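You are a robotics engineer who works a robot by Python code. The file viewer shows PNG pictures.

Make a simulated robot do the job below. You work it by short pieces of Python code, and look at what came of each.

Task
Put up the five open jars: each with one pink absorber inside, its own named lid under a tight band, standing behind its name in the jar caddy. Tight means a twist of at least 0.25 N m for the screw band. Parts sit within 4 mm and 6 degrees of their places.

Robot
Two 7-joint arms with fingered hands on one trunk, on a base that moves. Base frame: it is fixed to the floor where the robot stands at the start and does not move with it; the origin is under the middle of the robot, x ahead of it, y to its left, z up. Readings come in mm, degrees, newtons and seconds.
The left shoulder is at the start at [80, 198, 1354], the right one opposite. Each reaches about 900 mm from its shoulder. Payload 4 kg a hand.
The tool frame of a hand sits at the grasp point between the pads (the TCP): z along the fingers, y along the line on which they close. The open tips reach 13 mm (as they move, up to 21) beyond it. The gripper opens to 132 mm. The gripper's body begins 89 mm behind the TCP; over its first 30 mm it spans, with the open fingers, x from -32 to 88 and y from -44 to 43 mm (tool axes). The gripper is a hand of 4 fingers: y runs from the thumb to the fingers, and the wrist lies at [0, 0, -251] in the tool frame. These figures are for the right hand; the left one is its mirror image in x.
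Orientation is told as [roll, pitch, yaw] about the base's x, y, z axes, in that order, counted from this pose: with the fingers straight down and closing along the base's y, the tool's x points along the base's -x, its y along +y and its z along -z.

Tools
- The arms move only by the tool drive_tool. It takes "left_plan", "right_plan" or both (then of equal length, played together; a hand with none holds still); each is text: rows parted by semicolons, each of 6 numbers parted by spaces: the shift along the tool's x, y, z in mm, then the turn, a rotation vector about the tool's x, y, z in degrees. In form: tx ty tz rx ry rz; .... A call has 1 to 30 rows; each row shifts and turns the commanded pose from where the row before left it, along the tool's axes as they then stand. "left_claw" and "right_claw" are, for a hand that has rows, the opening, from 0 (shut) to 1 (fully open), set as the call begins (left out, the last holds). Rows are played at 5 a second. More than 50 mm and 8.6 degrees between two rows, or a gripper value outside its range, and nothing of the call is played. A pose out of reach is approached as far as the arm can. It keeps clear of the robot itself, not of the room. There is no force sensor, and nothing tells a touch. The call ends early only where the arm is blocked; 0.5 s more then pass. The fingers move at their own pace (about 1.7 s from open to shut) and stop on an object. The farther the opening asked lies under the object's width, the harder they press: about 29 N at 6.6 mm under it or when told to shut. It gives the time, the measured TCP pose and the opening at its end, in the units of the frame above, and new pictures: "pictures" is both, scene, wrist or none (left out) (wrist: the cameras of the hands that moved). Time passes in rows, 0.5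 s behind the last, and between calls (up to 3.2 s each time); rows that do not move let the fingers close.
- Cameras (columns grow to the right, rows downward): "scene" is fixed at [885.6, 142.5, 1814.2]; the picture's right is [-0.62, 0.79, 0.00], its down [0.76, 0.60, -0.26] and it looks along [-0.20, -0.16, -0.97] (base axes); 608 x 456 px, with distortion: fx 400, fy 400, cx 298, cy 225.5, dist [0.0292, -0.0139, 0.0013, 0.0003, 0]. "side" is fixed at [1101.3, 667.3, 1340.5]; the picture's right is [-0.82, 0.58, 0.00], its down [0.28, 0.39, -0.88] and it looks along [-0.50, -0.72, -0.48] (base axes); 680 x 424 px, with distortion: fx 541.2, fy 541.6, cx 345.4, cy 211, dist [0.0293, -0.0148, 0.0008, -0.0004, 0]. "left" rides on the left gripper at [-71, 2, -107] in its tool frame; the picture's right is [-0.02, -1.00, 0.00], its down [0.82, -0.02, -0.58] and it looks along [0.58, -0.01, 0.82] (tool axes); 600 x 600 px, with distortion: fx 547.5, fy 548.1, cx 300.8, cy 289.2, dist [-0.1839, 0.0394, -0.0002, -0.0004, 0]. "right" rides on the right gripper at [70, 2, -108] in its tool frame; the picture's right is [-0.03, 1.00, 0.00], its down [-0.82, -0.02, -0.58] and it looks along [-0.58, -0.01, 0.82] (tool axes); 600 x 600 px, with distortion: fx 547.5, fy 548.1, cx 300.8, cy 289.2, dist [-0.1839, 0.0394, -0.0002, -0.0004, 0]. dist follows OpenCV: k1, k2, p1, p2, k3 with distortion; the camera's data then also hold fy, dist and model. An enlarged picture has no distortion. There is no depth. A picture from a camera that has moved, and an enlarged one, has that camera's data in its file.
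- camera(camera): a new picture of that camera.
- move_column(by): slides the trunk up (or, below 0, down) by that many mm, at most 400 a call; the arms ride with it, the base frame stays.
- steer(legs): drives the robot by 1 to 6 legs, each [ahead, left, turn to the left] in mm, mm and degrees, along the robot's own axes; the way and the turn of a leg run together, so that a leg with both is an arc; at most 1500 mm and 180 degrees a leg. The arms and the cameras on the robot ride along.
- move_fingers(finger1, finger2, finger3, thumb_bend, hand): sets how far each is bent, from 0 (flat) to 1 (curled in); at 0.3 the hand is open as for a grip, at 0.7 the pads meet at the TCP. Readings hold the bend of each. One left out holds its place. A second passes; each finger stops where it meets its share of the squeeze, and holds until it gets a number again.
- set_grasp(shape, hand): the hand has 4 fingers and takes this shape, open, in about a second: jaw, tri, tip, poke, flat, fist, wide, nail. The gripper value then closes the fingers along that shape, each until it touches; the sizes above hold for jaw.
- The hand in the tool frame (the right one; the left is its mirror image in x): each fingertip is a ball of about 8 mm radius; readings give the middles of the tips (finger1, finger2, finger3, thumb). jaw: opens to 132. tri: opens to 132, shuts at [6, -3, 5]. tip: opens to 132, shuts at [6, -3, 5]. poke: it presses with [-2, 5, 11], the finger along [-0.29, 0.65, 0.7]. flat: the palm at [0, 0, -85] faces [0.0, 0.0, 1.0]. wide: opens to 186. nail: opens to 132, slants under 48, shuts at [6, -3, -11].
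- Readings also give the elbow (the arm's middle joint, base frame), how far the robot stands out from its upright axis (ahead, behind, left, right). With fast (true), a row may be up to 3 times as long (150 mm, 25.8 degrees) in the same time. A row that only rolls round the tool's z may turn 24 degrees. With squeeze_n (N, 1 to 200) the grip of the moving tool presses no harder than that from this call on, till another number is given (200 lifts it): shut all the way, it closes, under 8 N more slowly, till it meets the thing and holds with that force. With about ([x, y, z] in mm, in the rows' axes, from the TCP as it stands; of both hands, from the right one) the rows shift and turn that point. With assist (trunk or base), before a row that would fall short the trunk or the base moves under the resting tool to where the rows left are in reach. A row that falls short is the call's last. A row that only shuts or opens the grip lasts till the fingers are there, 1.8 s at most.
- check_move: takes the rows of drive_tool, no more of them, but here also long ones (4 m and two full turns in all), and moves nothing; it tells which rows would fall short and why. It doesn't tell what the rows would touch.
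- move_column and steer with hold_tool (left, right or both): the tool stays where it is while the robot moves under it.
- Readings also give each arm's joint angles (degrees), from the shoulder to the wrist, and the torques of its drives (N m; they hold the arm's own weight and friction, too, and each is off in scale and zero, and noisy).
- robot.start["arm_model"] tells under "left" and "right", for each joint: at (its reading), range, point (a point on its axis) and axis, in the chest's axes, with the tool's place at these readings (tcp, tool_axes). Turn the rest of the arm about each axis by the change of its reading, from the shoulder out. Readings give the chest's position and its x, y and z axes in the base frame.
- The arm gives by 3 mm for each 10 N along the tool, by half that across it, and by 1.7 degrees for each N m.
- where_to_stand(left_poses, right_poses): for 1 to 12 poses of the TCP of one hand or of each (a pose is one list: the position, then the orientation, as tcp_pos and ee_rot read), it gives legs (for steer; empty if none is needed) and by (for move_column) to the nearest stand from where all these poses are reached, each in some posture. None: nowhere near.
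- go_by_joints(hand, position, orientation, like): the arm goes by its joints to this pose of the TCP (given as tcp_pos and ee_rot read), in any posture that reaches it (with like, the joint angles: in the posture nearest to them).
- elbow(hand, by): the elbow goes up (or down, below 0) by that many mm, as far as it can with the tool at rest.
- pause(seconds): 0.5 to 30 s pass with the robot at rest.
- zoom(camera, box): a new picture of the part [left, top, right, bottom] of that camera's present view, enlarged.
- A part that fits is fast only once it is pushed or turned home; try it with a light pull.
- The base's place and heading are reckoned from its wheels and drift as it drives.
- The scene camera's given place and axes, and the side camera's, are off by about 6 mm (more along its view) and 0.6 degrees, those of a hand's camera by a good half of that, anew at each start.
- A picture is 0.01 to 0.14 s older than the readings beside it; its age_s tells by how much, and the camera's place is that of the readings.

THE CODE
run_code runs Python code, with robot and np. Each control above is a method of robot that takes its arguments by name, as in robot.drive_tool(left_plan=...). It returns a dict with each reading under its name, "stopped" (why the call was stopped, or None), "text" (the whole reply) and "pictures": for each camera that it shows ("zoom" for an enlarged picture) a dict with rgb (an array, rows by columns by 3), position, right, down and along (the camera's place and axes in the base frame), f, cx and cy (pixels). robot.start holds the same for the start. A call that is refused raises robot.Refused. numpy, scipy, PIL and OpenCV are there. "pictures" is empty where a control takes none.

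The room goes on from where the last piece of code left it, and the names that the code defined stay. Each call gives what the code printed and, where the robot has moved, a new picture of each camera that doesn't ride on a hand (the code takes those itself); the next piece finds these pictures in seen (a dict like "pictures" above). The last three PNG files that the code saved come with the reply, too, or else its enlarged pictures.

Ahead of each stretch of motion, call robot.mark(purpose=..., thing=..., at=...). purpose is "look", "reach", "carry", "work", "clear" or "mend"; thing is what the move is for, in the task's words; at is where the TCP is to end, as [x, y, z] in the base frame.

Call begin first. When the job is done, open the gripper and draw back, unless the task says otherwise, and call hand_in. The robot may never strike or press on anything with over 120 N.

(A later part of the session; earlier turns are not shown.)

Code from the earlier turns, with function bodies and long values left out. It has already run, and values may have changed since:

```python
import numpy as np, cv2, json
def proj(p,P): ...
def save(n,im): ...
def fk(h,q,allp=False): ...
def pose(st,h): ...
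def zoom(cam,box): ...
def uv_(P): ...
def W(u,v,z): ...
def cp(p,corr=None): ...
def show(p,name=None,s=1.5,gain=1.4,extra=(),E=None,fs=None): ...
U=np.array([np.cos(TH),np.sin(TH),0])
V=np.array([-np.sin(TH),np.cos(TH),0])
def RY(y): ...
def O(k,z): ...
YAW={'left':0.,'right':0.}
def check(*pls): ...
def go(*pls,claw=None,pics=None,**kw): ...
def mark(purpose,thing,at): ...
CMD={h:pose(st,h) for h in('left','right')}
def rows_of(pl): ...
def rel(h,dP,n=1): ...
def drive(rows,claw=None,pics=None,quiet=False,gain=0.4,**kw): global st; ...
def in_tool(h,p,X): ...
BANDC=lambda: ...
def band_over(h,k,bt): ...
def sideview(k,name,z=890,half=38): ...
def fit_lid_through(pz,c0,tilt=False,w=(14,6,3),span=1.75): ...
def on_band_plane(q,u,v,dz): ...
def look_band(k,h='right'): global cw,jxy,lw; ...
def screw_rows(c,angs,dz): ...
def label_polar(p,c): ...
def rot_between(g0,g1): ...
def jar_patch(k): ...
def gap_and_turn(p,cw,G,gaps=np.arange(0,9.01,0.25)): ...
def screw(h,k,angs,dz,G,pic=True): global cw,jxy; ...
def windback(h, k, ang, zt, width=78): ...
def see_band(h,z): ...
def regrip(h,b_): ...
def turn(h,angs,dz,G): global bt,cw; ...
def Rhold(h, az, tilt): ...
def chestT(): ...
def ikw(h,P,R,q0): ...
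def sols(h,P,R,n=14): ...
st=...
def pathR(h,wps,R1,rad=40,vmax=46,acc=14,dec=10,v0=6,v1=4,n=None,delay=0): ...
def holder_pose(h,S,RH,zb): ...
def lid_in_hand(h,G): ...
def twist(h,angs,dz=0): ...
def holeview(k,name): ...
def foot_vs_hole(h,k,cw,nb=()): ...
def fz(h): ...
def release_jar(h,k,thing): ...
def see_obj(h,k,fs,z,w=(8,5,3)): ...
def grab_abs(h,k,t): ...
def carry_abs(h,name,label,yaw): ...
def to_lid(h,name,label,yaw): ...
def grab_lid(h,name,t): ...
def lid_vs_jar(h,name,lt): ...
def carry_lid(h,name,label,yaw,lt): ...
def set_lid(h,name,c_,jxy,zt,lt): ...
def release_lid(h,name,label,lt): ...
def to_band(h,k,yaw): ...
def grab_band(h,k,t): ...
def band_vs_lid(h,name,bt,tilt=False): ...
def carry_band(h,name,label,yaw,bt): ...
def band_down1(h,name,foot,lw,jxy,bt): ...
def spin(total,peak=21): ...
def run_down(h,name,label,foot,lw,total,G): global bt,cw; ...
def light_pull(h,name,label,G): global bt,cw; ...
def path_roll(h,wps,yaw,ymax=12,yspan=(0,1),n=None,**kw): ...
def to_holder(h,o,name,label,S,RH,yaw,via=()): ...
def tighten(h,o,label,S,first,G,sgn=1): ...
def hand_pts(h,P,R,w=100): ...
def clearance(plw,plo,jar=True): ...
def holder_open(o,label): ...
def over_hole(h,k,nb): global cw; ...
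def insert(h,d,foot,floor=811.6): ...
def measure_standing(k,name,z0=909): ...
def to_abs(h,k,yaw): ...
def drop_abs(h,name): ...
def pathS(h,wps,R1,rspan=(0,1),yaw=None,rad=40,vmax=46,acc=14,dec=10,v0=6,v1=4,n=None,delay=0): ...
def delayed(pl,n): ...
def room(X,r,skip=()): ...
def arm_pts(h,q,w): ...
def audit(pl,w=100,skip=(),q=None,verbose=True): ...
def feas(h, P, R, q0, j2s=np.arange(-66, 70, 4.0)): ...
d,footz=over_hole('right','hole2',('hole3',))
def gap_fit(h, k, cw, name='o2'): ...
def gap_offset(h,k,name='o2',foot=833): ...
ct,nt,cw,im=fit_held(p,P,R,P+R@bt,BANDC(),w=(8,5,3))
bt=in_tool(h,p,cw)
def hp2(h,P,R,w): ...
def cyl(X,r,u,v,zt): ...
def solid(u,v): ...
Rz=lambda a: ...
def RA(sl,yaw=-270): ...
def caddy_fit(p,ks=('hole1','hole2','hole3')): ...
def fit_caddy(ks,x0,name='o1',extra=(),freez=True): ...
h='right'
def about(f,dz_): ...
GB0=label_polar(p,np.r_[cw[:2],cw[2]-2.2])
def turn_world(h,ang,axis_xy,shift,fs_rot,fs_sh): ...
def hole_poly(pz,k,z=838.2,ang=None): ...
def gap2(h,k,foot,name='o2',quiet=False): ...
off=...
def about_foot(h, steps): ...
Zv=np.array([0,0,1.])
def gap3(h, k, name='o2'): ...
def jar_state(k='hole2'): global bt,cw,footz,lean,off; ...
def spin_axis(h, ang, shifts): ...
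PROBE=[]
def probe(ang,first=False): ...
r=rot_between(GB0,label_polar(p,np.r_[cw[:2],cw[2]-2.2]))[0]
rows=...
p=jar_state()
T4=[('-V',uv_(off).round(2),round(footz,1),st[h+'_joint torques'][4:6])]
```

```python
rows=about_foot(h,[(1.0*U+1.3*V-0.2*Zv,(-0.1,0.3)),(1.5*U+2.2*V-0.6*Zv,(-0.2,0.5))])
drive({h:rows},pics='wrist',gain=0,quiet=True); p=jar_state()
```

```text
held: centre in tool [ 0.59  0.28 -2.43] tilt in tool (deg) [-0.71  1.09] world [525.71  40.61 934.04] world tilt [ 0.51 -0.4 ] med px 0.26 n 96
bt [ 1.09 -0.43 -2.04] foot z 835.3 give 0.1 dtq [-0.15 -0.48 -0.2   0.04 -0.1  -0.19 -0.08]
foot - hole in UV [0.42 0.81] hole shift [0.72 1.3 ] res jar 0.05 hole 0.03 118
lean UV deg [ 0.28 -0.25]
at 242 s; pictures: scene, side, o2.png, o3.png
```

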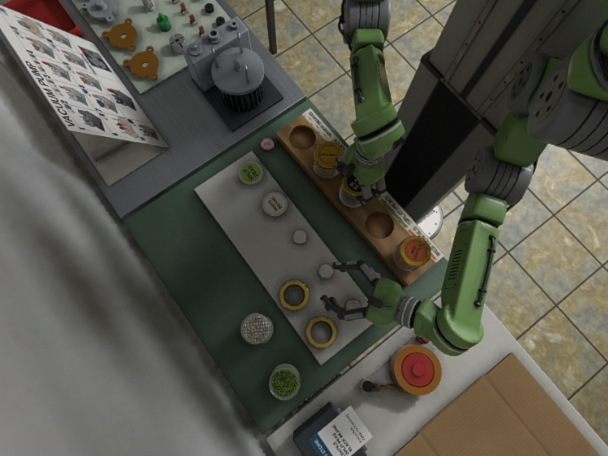

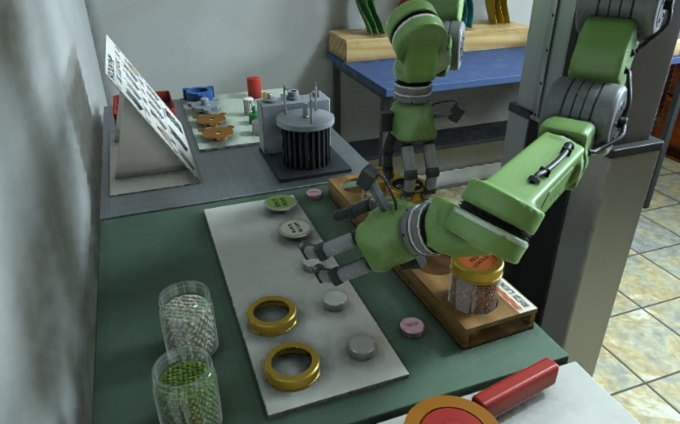

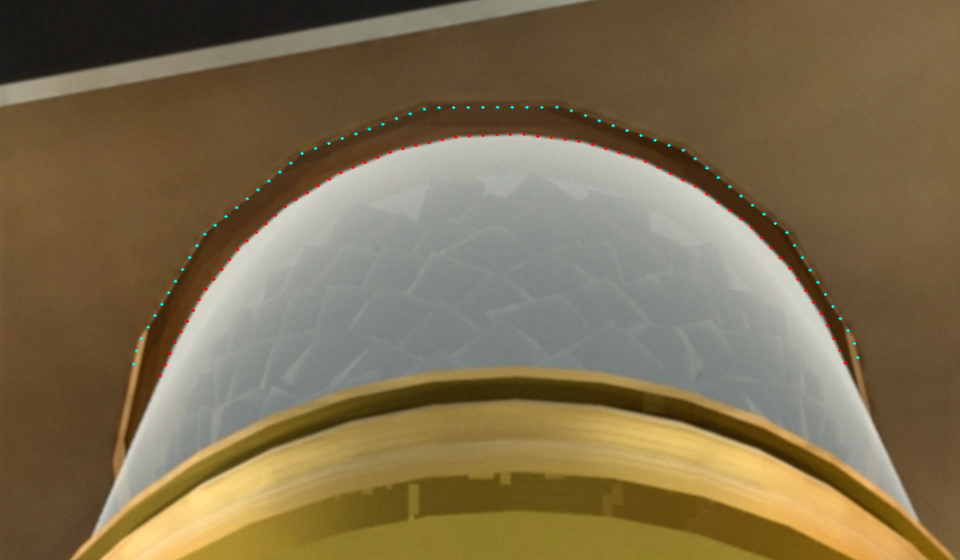

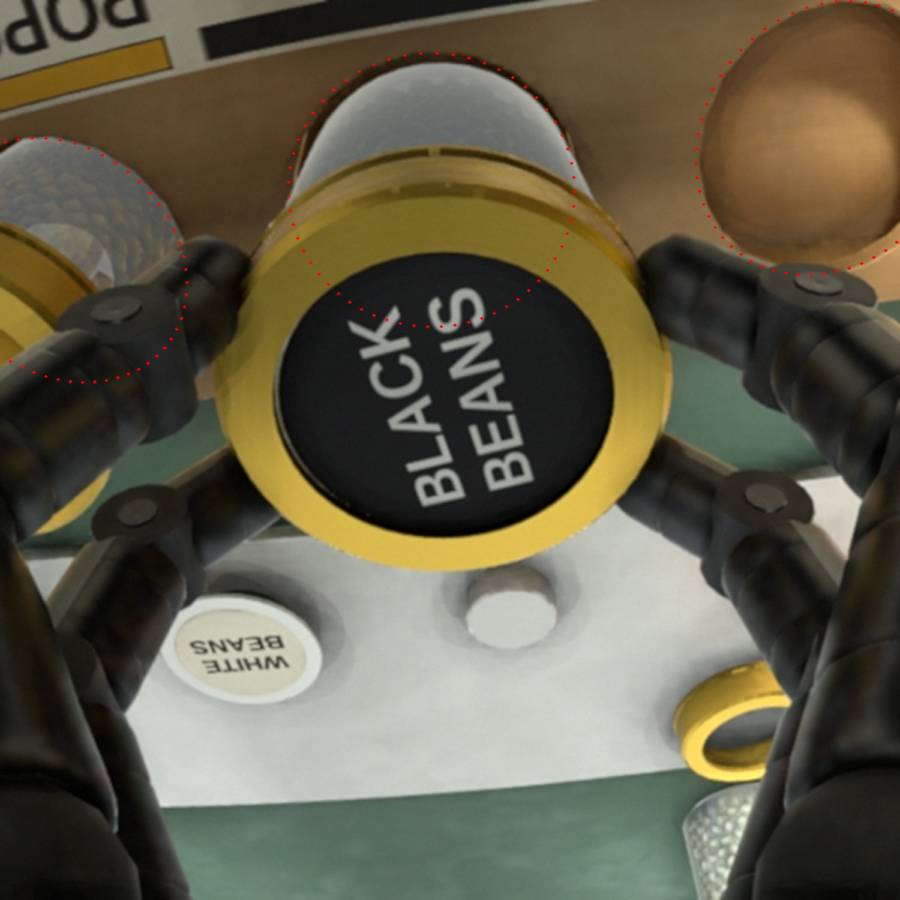

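```python
drive({h:rel(h,-0.25*U-0.85*V-1.0*Zv)},pics='wrist',gain=0,quiet=True); p=jar_state()
```

```text
held: centre in tool [ 0.98 -0.62 -2.  ] tilt in tool (deg) [-0.9   0.95] world [524.85  39.1  933.19] world tilt [ 0.63 -0.6 ] med px 0.35 n 96
bt [ 0.94 -0.44 -1.92] foot z 834.6 give 0.7 dtq [ 0.82 -0.74 -0.53 -0.21 -0.12 -0.11 -0.06]
foot - hole in UV [-0.44  0.45] hole shift [0.26 0.38] res jar 0.05 hole 0.03 123
lean UV deg [ 0.66 -0.43]
at 243 s; pictures: scene, side, o2.png, o3.png
```

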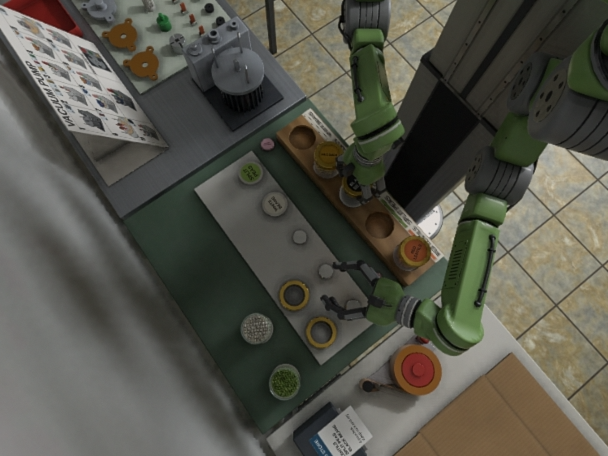

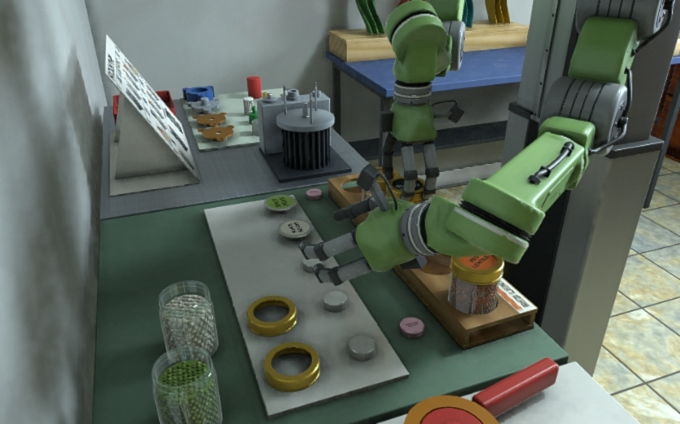

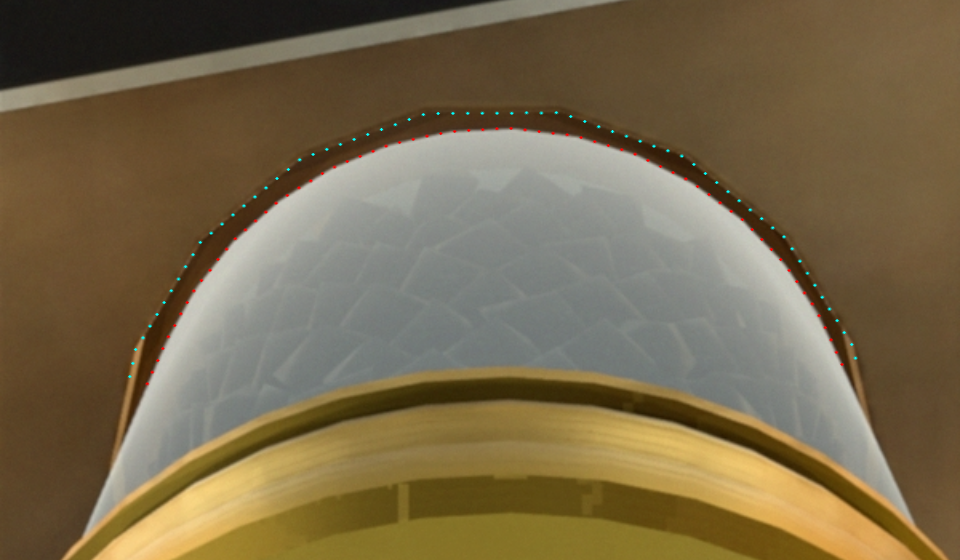

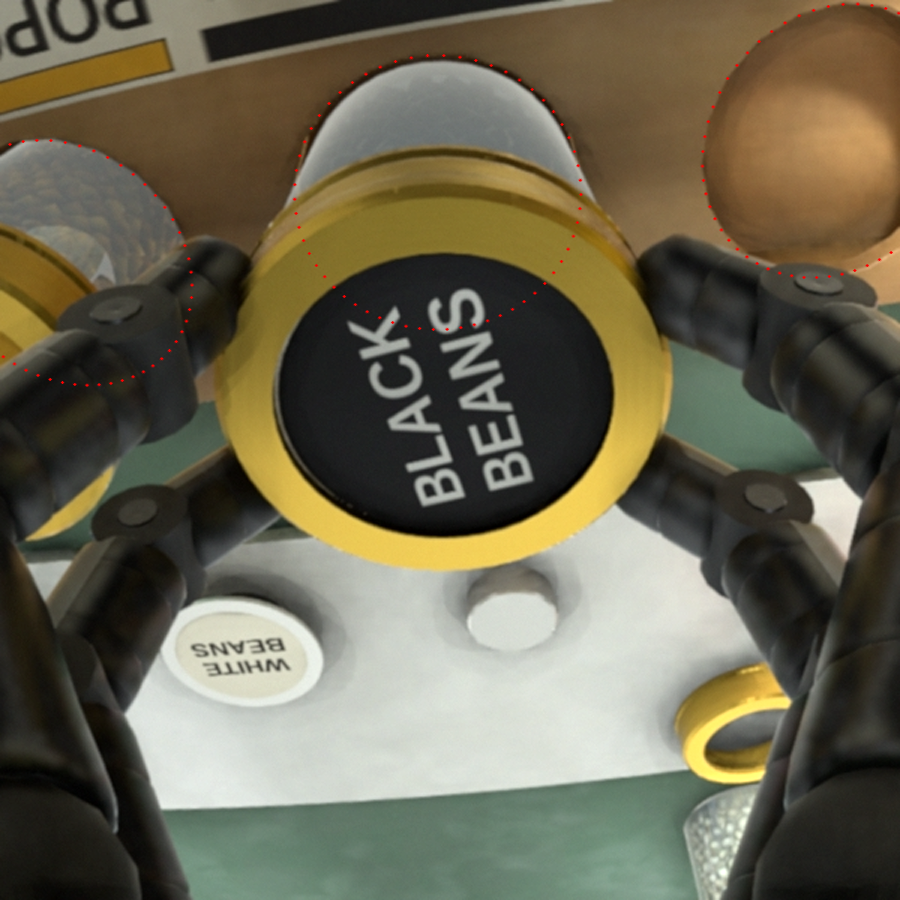

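```python
axis=CMD[h][0][:2]+(CMD[h][1]@bt)[:2]
pl_=turn_world(h,20.5,axis,np.array([0,0,3.2]),(0,0.3,0.7,1,1),(0.7,1,1,1,0.35))
drive({h:rows_of(pl_)},pics='wrist',gain=0,quiet=True); YAW[h]=pl_['yaw']
p=jar_state(); print('jar turned',rot_between(GB0,label_polar(p,np.r_[cw[:2],cw[2]-2.2])))
```

```text
held: centre in tool [ 1.44 -0.94 -0.61] tilt in tool (deg) [-0.68  0.98] world [524.17  38.03 933.49] world tilt [ 0.48 -0.22] med px 0.34 n 96
bt [ 1.01 -0.49 -1.96] foot z 835.7 give 1.3 dtq [ 0.77 -1.01 -0.37  0.18 -0.06 -0.19  0.01]
foot - hole in UV [-0.46 -0.87] hole shift [ 0.11 -0.  ] res jar 0.07 hole 0.04 131
lean UV deg [ 0.47 -0.12]
jar turned (np.float64(23.0), 1.0)
at 244 s; pictures: scene, side, o2.png, o3.png
```

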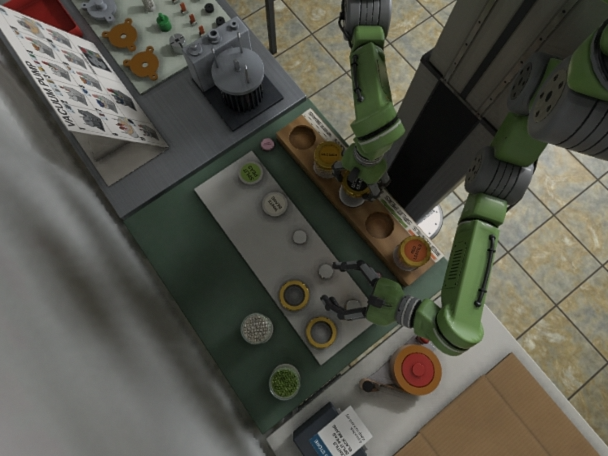

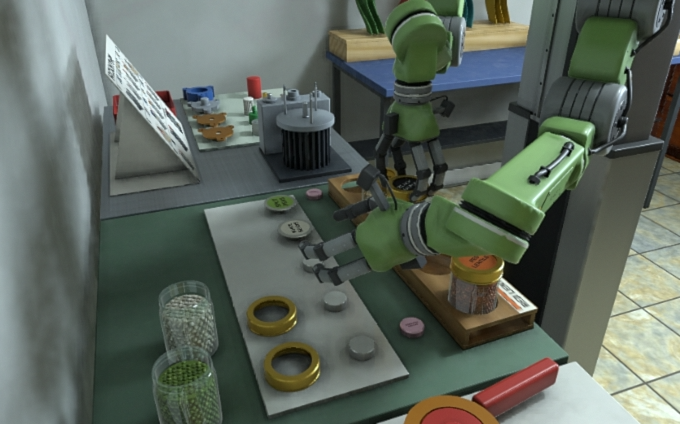

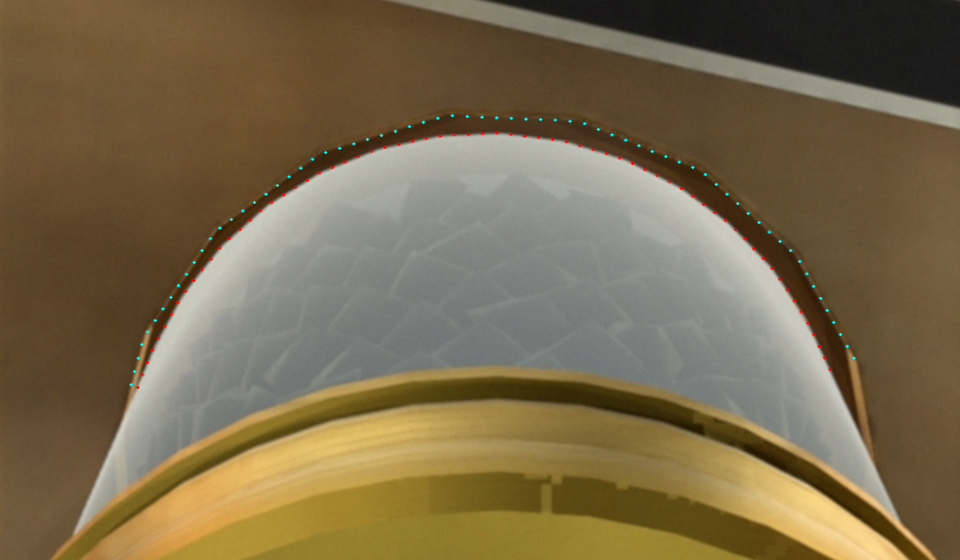

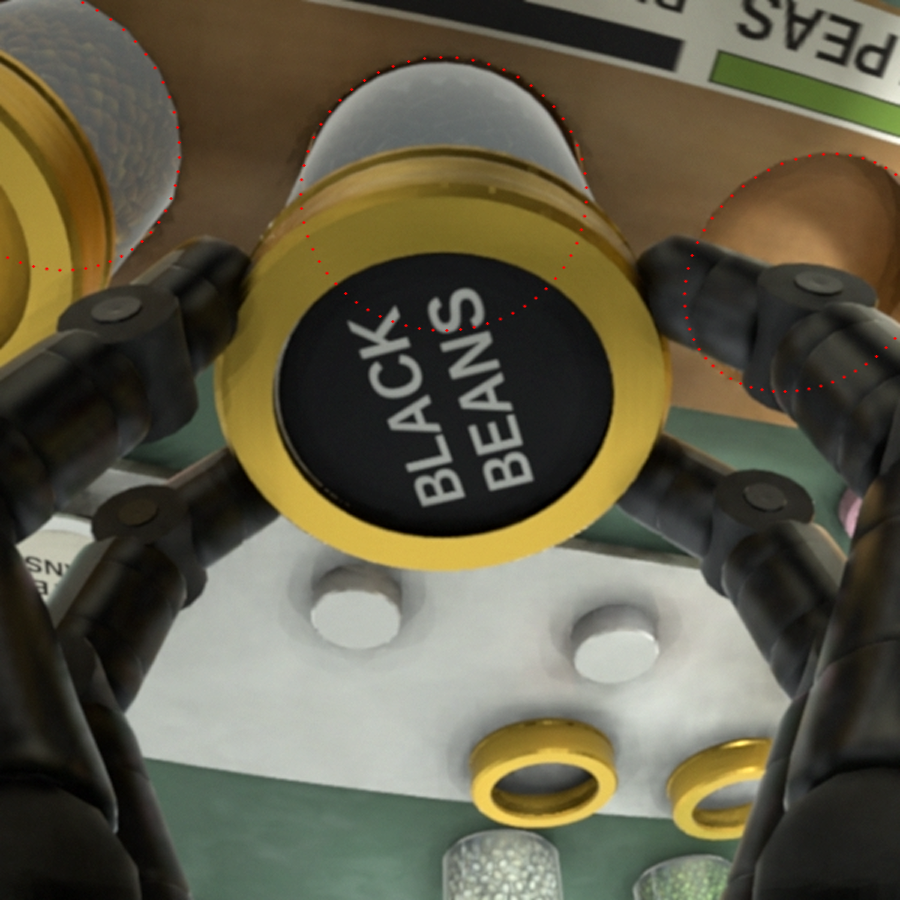

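```python
drive({h:rel(h,0.45*U+0.75*V-0.4*Zv)},pics='wrist',gain=0,quiet=True); p=jar_state()
if np.linalg.norm(off)<0.35:
    drive({h:rel(h,np.r_[-off*0.7,-1.2])+rel(h,-2.0*Zv)+rel(h,-2.0*Zv)},pics='wrist',gain=0); p=jar_state()
```

```text
held: centre in tool [ 1.85 -0.64 -1.42] tilt in tool (deg) [-1.03  0.95] world [524.26  38.52 934.2 ] world tilt [ 0.83 -0.04] med px 0.32 n 96
bt [ 1.   -0.48 -1.96] foot z 836.0 give 1.6 dtq [ 0.25  0.28  0.38 -0.11 -0.22 -0.17 -0.08]
foot - hole in UV [-0.47 -0.72] hole shift [-0.27  0.07] res jar 0.06 hole 0.03 130
lean UV deg [0.67 0.1 ]
at 244 s; pictures: scene, side, o2.png, o3.png
```

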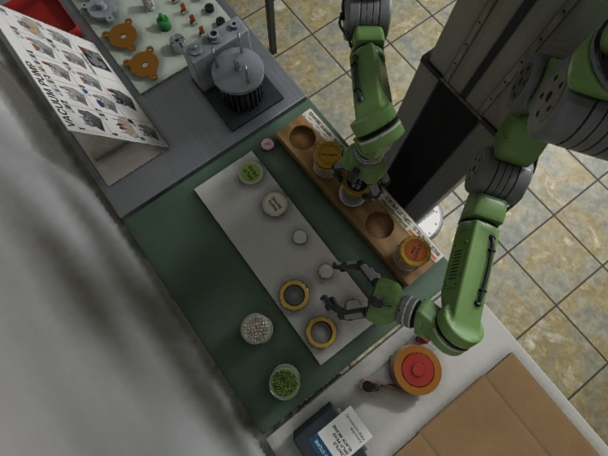

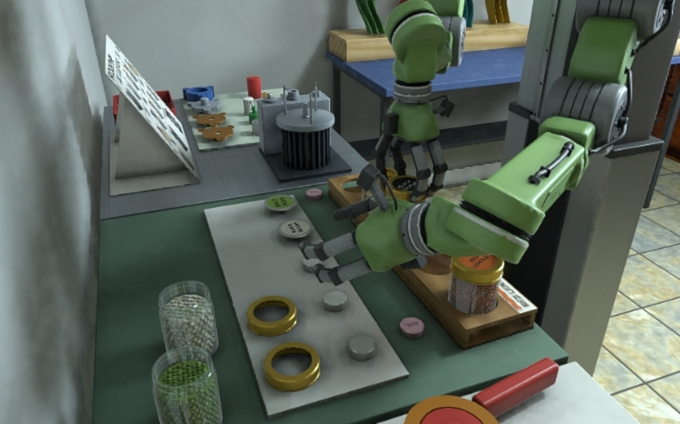

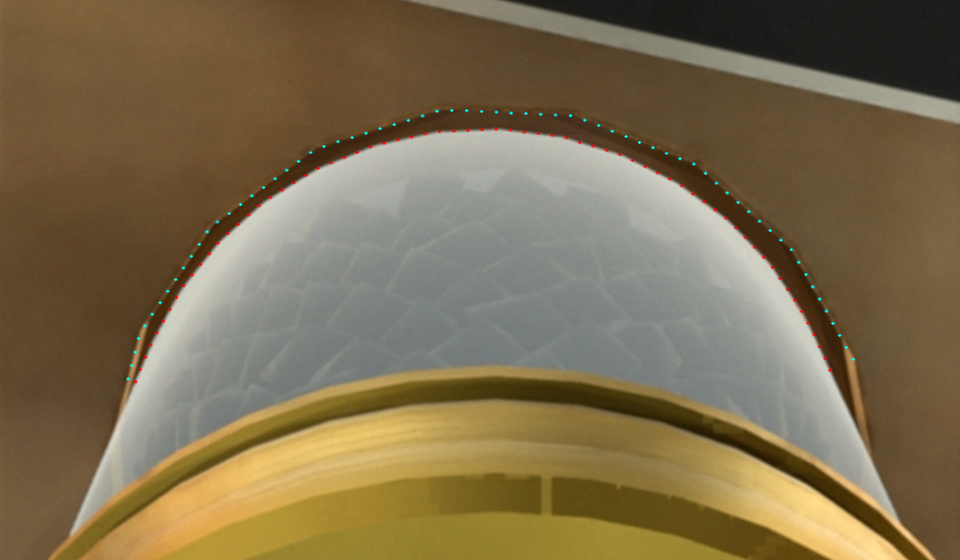

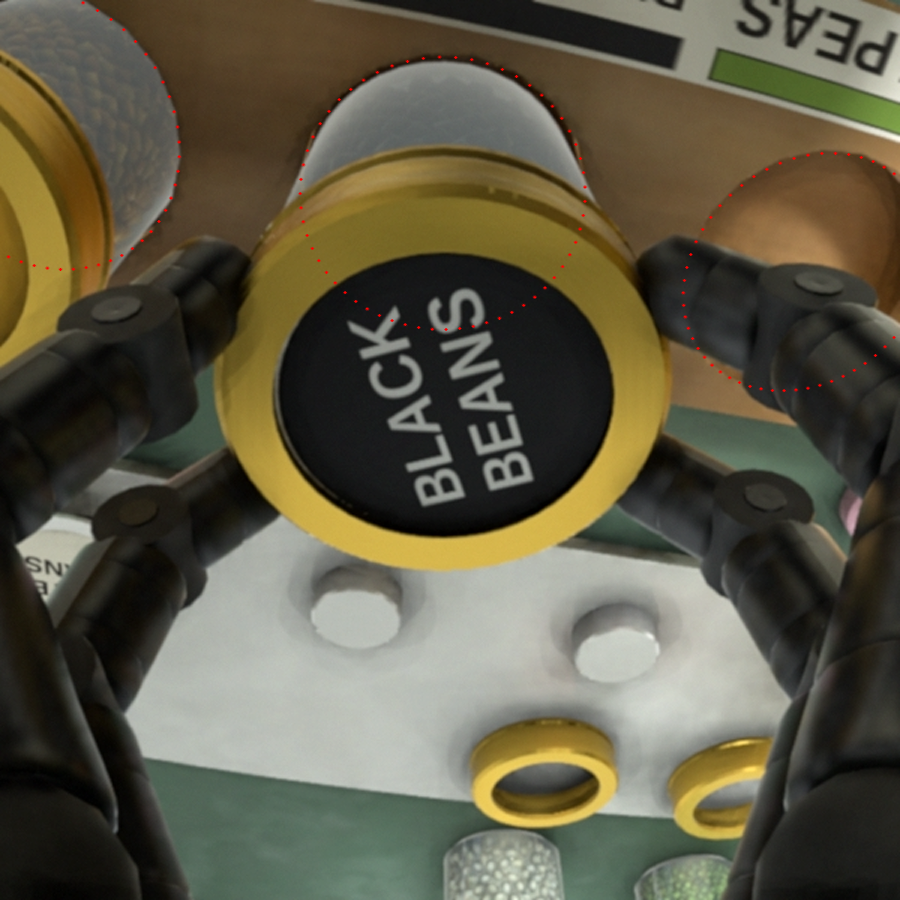

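```python
drive({h:rel(h,0.2*U+0.4*V-1.2*Zv)+rel(h,-1.9*Zv)+rel(h,-1.9*Zv)},pics='wrist',gain=0); p=jar_state()
```

```text
right meas-cmd [-1.09  1.27  3.31] [-0.24  0.12 -0.2 ]
right uvz [498.3  170.25 929.7 ] rpy [ 1.   -0.3  15.02] w 57.2 q [-52.1, -55.8, 74.4, 90.7, 127.2, 139.4, 74.1] 
   tq [-2.01, 2.35, 10.85, 2.32, -0.14, -0.04, 0.12] tips [[17.6, 36.5, 4.2], [-18.2, 34.4, 3.8], [-18.1, -36.9, 4.8], [19.6, -36.8, 5.2]]
clock 245.1 stopped None chest z 1355.9
held: centre in tool [ 1.25 -0.2  -2.37] tilt in tool (deg) [-1.05  0.83] world [523.74  40.54 932.06] world tilt [ 0.75 -0.16] med px 0.29 n 97
bt [ 0.97 -0.47 -2.22] foot z 833.5 give 3.5 dtq [-0.93 -1.23 -3.84 -1.49 -0.08 -0.26 -0.09]
foot - hole in UV [-0.38  0.19] hole shift [-0.96  1.39] res jar 0.05 hole 0.04 119
lean UV deg [ 0.63 -0.01]
at 245 s; pictures: scene, side, o2.png, o3.png
```

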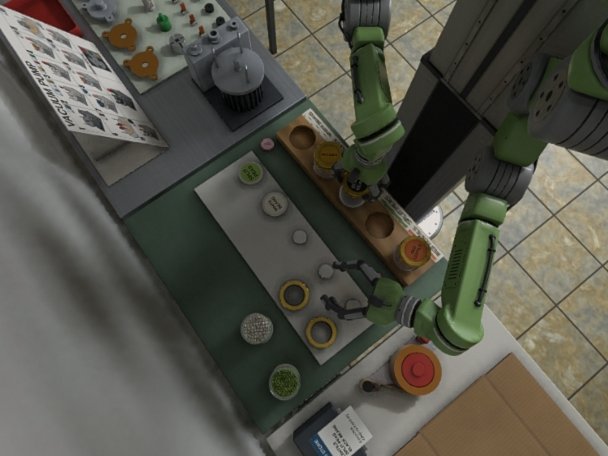

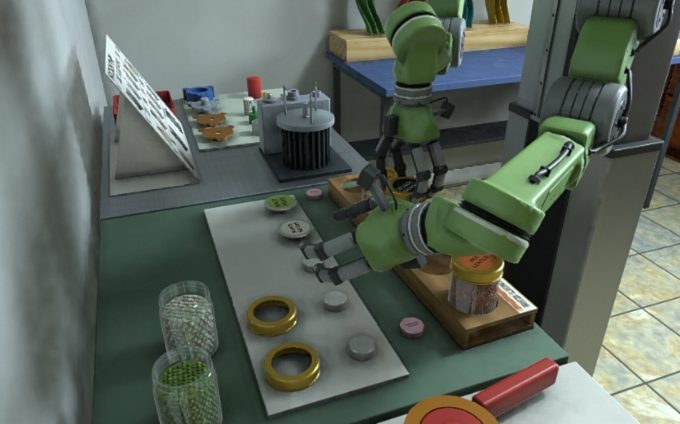

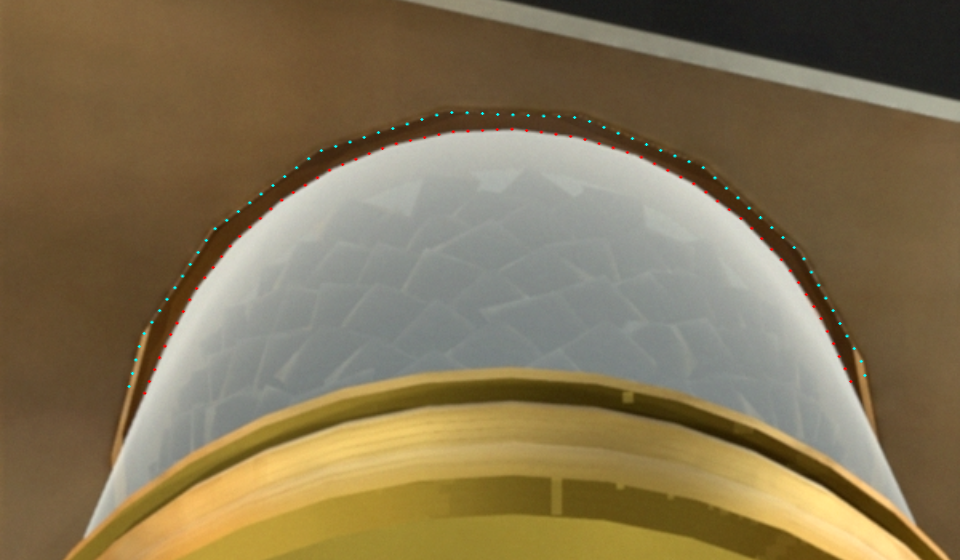

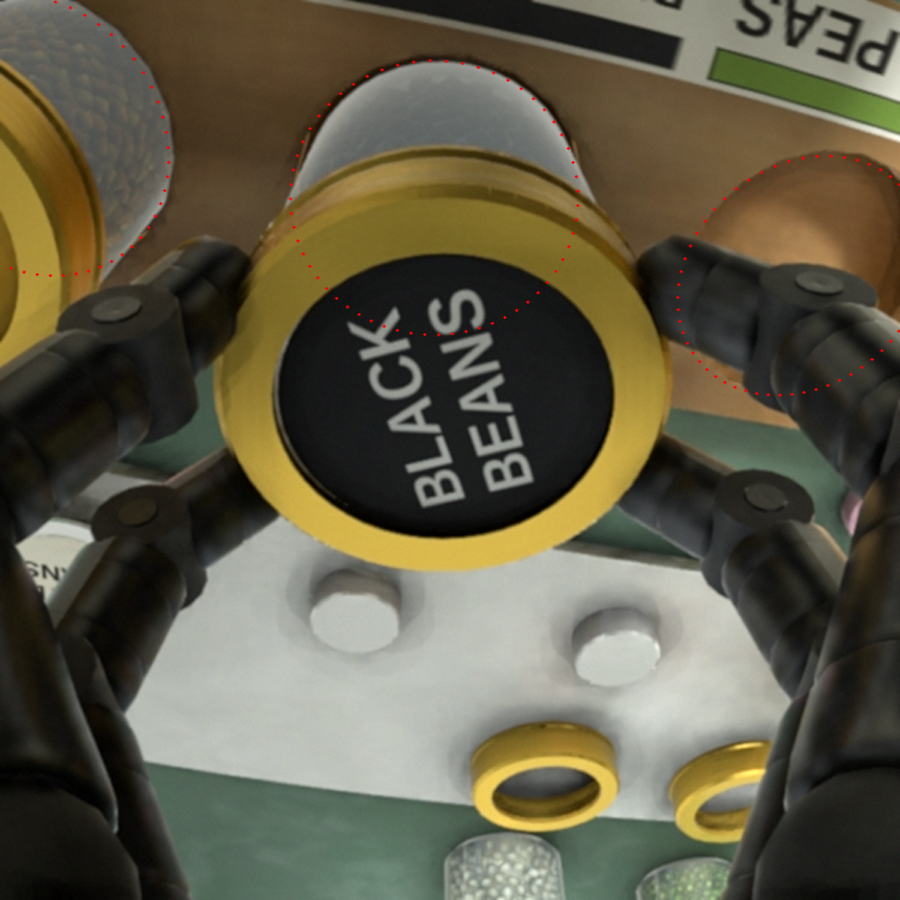

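```python
mark('work','black bean jar, pressed into its snug hole',O('hole2',908))
dn=lambda d:-d*Zv-0.13*d*V-0.03*d*U
rows=about_foot(h,[(dn(3),(-0.3,0)),(dn(6),(-0.5,0)),(dn(8.5),(-0.5,0)),(dn(8.5),(-0.5,1.2)),(dn(8.5),(-0.5,2.0)),(dn(8.5),(-0.5,0.3)),(dn(8.5),(-0.5,-1.4)),(dn(8.5),(-0.5,-2.0)),(dn(8.5),(-0.5,-0.8)),(dn(8.5),(-0.5,0))])
drive({h:rows},pics='wrist',gain=0); p=jar_state()
```

```text
STOPPED stopped in row 9 (left hand): the arm was blocked (arm near the robot's body); the commanded pose is now the measured one
clock: 247.3
left_tcp_pos: [753.6, 146.0, 953.7]
left_ee_rot: [-20.5, -60.5, -53.1]
left_grip_width: 56.6
left_shape: jaw
left_bend: [0.53, 0.53, 0.53, 0.53]
left_fingertips: [[-18.5, 37.4, 4.8], [17.7, 36.8, 4.7], [18.3, -36.1, 4.9], [-18.2, -35.9, 5.4]]
left_joint angles: [33.3, -43.7, 68.2, 67.4, 102.3, -117.9, 50.1]
left_joint torques: [0.73, 1.97, 12.41, 5.91, 1.03, 0.39, -0.01]
left_elbow: [413.3, 260.8, 1093.3]
right_tcp_pos: [524.8, 41.0, 929.2]
right_ee_rot: [1.4, -1.4, 0.5]
right_grip_width: 56.8
right_shape: jaw
right_bend: [0.53, 0.53, 0.53, 0.52]
right_fingertips: [[18.4, 37.5, 5.5], [-17.7, 36.8, 4.8], [-18.6, -35.9, 3.9], [21.2, -36.7, 3.9]]
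right_joint angles: [-52.4, -55.8, 72.0, 93.7, 127.8, 138.1, 75.5]
right_joint torques: [0.52, 2.52, 12.32, 2.92, -0.5, -0.46, 0.15]
right_elbow: [283.1, -152.4, 1109.3]
right joints allow a turn about the tool's z of: [110.0, -250.0]
trunk travel left (down, up): [-765.0, 75.0]
robot x, y, heading: [300.7, 93.8, -14.2]
stands out: [485.0, 275.0, 408.0, 392.0]
chest position: [300.1, 96.1, 1355.6]
chest axes: [[0.9698, -0.2438, -0.0002], [0.2438, 0.9698, -0.0008], [0.0004, 0.0007, 1.0]]
stopped in row 9 (left hand): the arm was blocked (arm near the robot's body); the commanded pose is now the measured one
held: centre in tool [ 1.45  0.23 -1.78] tilt in tool (deg) [-1.48  1.99] world [523.3   41.17 930.95] world tilt [0.07 0.59] med px 0.28 n 97
bt [ 1.18  0.65 -2.27] foot z 832.7 give 0.2 dtq [ 1.6  -1.06 -2.37 -0.89 -0.44 -0.68 -0.06]
foot - hole in UV [-0.   -0.04] hole shift [-0.38  1.45] res jar 0.07 hole 0.06 122
lean UV deg [-0.29  0.31]
at 247 s; pictures: scene, side, o2.png, o3.png
```

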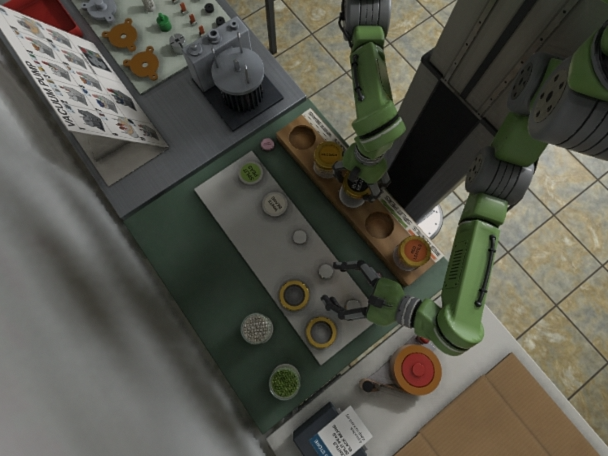

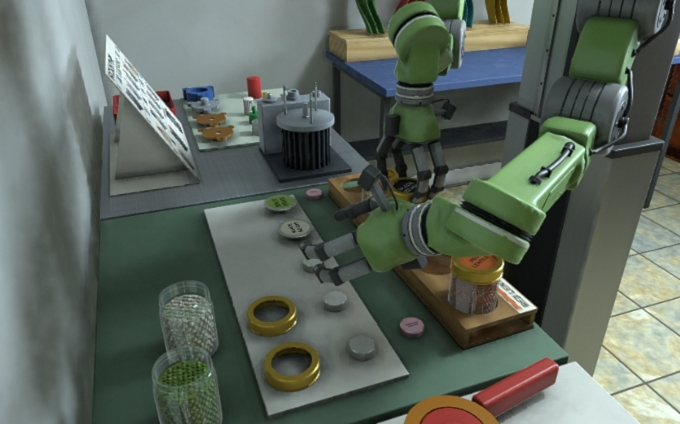

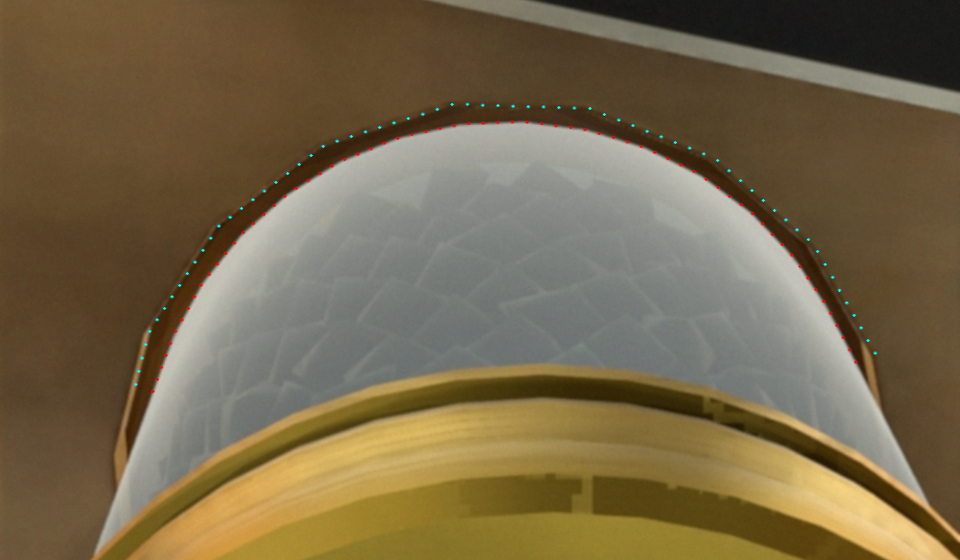

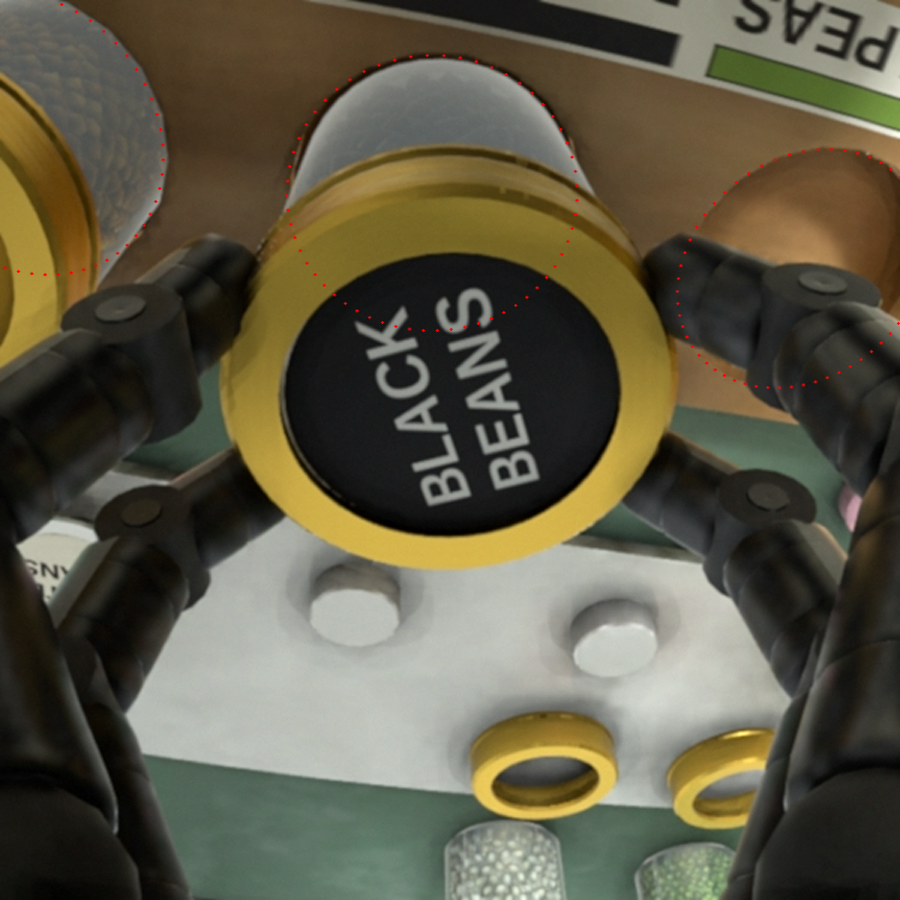

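```python
CMD['left']=pose(st,'left'); YAW['left']=-38
def trunk_margin(q):
    c,A=chestT(); pts=fk('left',q,True)[2]@A.T+c; u,v=uv_(pts[2]); return round(v-(301+min(34,(250-u)*0.7)))
pl=pathS('left',[W(712,322,955),W(690,350,950),O('abs4',925)+25*U,O('abs4',856)],RY(0),rspan=(0.0,0.62),yaw=0,rad=[15,50,50],vmax=26,acc=2.2,dec=6,v0=3,v1=4)
qs=audit(pl,70); print([trunk_margin(q) for q in qs]); print([round(q[0]) for q in qs]); print([round(q[1]) for q in qs])
print(check({**pl,'wps':pl['wps']+[(O('abs4',835),RY(0)),(O('abs4',813),RY(0))]}))
print([np.r_[uv_(P),P[2]].round().tolist() for P,R in pl['wps']])
```

```text
left n 17 end q [   1.  -63.   81.   75.   37. -113.  126.] err 0.0 {'hole4': (34, 16), 'caddy': (13, 16)}
[-5, -6, -3, -2, 1, 5, 11, 17, 23, 28, 30, 29, 28, 27, 27, 27, 27]
[30, 27, 23, 20, 17, 13, 10, 6, 3, 1, 0, 0, 1, 1, 1, 1, 1]
[-47, -49, -50, -52, -54, -55, -56, -57, -58, -59, -60, -63, -64, -64, -64, -63, -63]
every row is in reach
[[696.0, 328.0, 954.0], [701.0, 326.0, 954.0], [706.0, 326.0, 954.0], [703.0, 333.0, 953.0], [698.0, 339.0, 952.0], [690.0, 345.0, 950.0], [680.0, 350.0, 947.0], [668.0, 355.0, 943.0], [655.0, 359.0, 939.0], [641.0, 363.0, 934.0], [626.0, 367.0, 925.0], [613.0, 369.0, 913.0], [602.0, 371.0, 896.0], [595.0, 371.0, 881.0], [591.0, 371.0, 869.0], [588.0, 371.0, 861.0], [586.0, 371.0, 856.0]]
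at 247 s; pictures: scene, side
```

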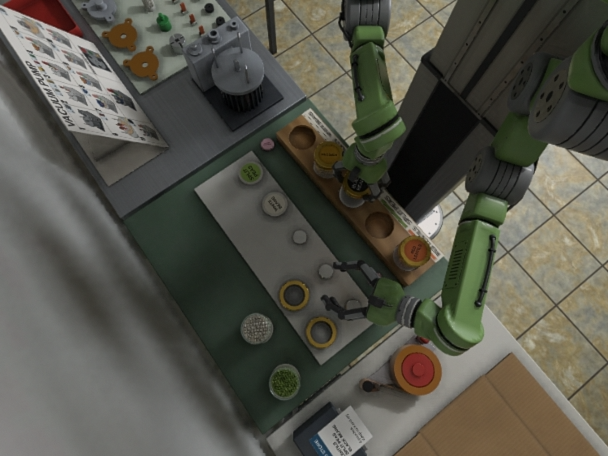

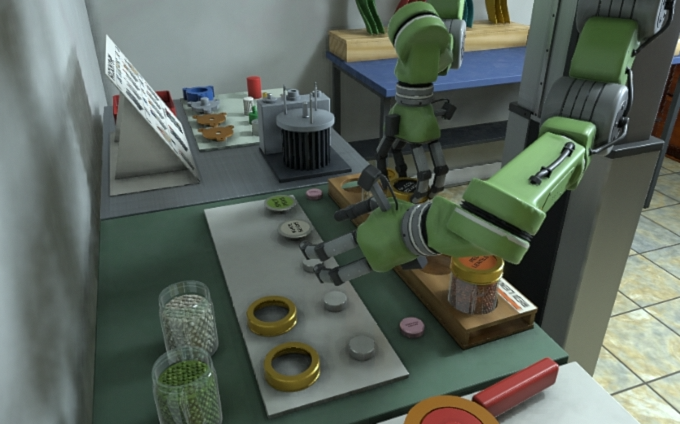

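```python
pl=pathS('left',[W(752,322,935),W(700,360,915),O('abs4',895)+25*U,O('abs4',856)],RY(0),rspan=(0.1,0.68),yaw=0,rad=[25,50,30],vmax=26,acc=5,dec=6,v0=7,v1=4)
qs=audit(pl,70); tm=[trunk_margin(q) for q in qs]; print(tm); print([round(q[0]) for q in qs]); print([round(q[1]) for q in qs])
c=check({**pl,'wps':pl['wps']+[(O('abs4',835),RY(0)),(O('abs4',813),RY(0))]}); print(c)
assert min(tm)>=1 and 'short' not in c
mark('reach','pink absorber',O('abs4',814.3))
go(pl,claw={'left':60},pics='wrist')
show(st['pictures']['left'],'o1'); PL1=st['pictures']['left']; STL1=st
```

```text
left n 18 end q [   1.  -63.   80.   75.   37. -113.  126.] err 0.0 {'hole4': (34, 17), 'caddy': (13, 17)}
[3, 7, 7, 12, 20, 17, 14, 14, 16, 20, 25, 30, 28, 28, 27, 27, 27, 27]
[32, 31, 28, 23, 19, 18, 16, 13, 10, 7, 4, 1, 1, 1, 1, 1, 1, 1]
[-43, -41, -43, -43, -42, -44, -47, -50, -52, -54, -55, -57, -59, -61, -62, -63, -63, -63]
every row is in reach
STOPPED stopped in row 8 (right hand): the arm was blocked; the commanded pose is now the measured one
clock: 250.2
left_tcp_pos: [795.0, 141.7, 929.8]
left_ee_rot: [-17.6, -36.6, -38.2]
left_grip_width: 59.3
left_shape: jaw
left_bend: [0.52, 0.52, 0.52, 0.52]
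left_fingertips: [[-18.5, 37.4, 4.8], [18.1, 38.1, 4.6], [18.4, -38.1, 4.6], [-18.1, -38.7, 5.4]]
left_joint angles: [18.6, -43.7, 73.3, 70.3, 69.7, -103.1, 75.5]
left_joint torques: [-1.84, 3.39, 13.09, 6.24, 0.62, 0.43, -0.07]
left_elbow: [424.2, 267.4, 1103.7]
right_tcp_pos: [524.4, 40.8, 929.3]
right_ee_rot: [1.4, -1.3, 0.5]
right_grip_width: 56.6
right_shape: jaw
right_bend: [0.53, 0.53, 0.53, 0.52]
right_fingertips: [[18.4, 37.5, 5.5], [-17.7, 36.8, 4.8], [-18.6, -35.9, 3.9], [21.2, -36.7, 3.9]]
right_joint angles: [-52.7, -55.8, 72.0, 93.8, 127.7, 138.2, 75.7]
right_joint torques: [-1.44, 2.7, 13.65, 3.3, -0.24, 0.04, 0.09]
right_elbow: [281.9, -153.0, 1107.5]
left joints allow a turn about the tool's z of: [260.0, 0.0]
trunk travel left (down, up): [-765.0, 75.0]
robot x, y, heading: [300.7, 93.7, -14.2]
stands out: [521.0, 275.0, 349.0, 393.0]
chest position: [300.2, 94.7, 1356.5]
chest axes: [[0.9698, -0.2439, -0.0007], [0.2439, 0.9698, -0.0005], [0.0008, 0.0003, 1.0]]
stopped in row 8 (right hand): the arm was blocked; the commanded pose is now the measured one
left rows 18 err [135.19 -71.99  73.8 ]
Traceback (most recent call last):
  File "code154", line 7, in <module>
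    go(pl,claw={'left':60},pics='wrist')
    ~~^^^^^^^^^^^^^^^^^^^^^^^^^^^^^^^^^^
  File "code28", line 63, in go
    if r['stopped']: raise RuntimeError('stopped')
                     ^^^^^^^^^^^^^^^^^^^^^^^^^^^^^
RuntimeError: stopped
at 250 s; pictures: scene, side
```

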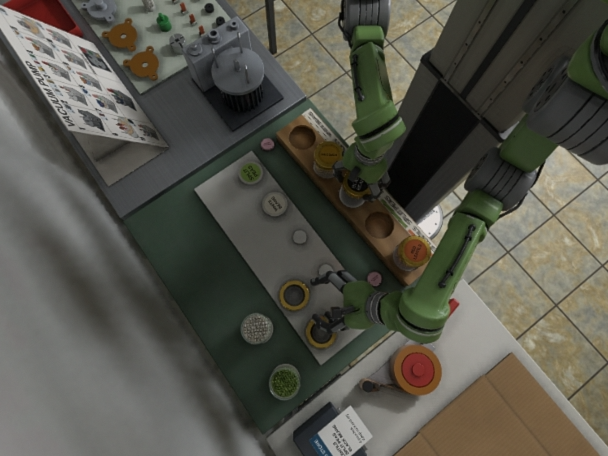

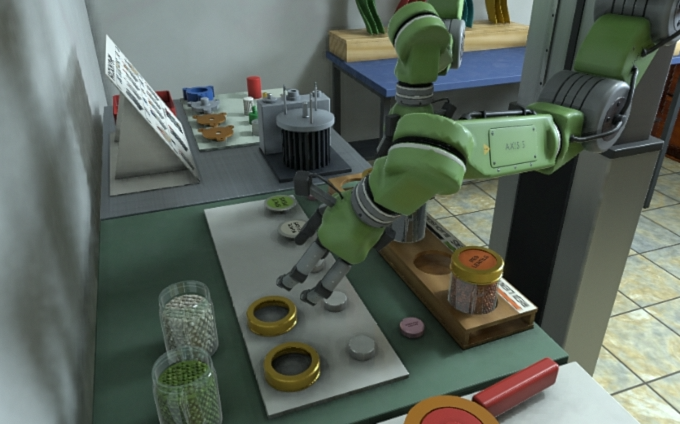

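```python
YAW['left']=-24
pz=zoom('scene',[380,0,608,230]); im=np.clip(pz['rgb']*1.7,0,255).astype(np.uint8); im=cv2.resize(im,None,fx=1.6,fy=1.6); PZS=pz
c,A=chestT()
def drawarm(im,pz,s):
    for hh in ('left','right'):
        pts=fk(hh,np.array(st[hh+'_joint angles']),True)[2]@A.T+c
        for i,(u,v) in enumerate(proj(cp(pz),pts)):
            if abs(u)<3000 and abs(v)<3000: cv2.putText(im,str(i+1),(int(u*s),int(v*s)),0,0.7,(255,0,0),2)
drawarm(im,pz,1.6); save('o1',im)
pz=zoom('side',[440,0,680,220]); im=np.clip(pz['rgb']*1.7,0,255).astype(np.uint8); im=cv2.resize(im,None,fx=1.6,fy=1.6); drawarm(im,pz,1.6); save('o2',im); PZD=pz
print(PZS['rgb'].shape,PZD['rgb'].shape)
print(robot.start['text'][:1500])
```

```text
(454, 608, 3) (423, 680, 3)
clock: 0.0
left_tcp_pos: [331.6, 202.0, 1014.0]
left_ee_rot: [0.1, 0.1, -0.1]
left_grip_width: 132.0
left_shape: jaw
left_bend: [0.3, 0.3, 0.3, 0.3]
left_fingertips: [[-18.1, 73.4, 4.5], [18.3, 73.5, 4.7], [18.1, -73.2, 4.7], [-17.6, -73.5, 5.5]]
left_joint angles: [0.8, -64.9, 95.1, 87.2, 108.4, 161.1, -162.5]
left_joint torques: [0.33, 2.06, 11.03, 5.94, -0.16, -0.05, 0.02]
left_elbow: [45.4, 196.3, 1155.0]
right_tcp_pos: [308.1, -79.2, 1012.8]
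right_ee_rot: [0.1, 0.0, 0.0]
right_grip_width: 131.9
right_shape: jaw
right_bend: [0.3, 0.3, 0.3, 0.3]
right_fingertips: [[18.0, 74.2, 4.4], [-17.3, 74.3, 5.1], [-18.4, -74.0, 5.6], [17.9, -74.1, 4.8]]
right_joint angles: [-27.5, -62.5, 94.1, 86.4, 105.8, 163.9, 43.3]
right_joint torques: [-1.24, 3.12, 13.85, 2.86, -0.05, 0.18, 0.27]
right_elbow: [50.0, -212.5, 1154.9]
trunk travel left (down, up): [-764.0, 76.0]
robot x, y, heading: [2.9, -1.8, -0.0]
stands out: [426.0, 275.0, 285.0, 342.0]
chest position: [1.1, -0.3, 1354.6]
chest axes: [[1.0, 0.0, -0.0005], [0.0, 1.0, -0.0001], [0.0005, 0.0001, 1.0]]
at 250 s; pictures: o1.png, o2.png
```

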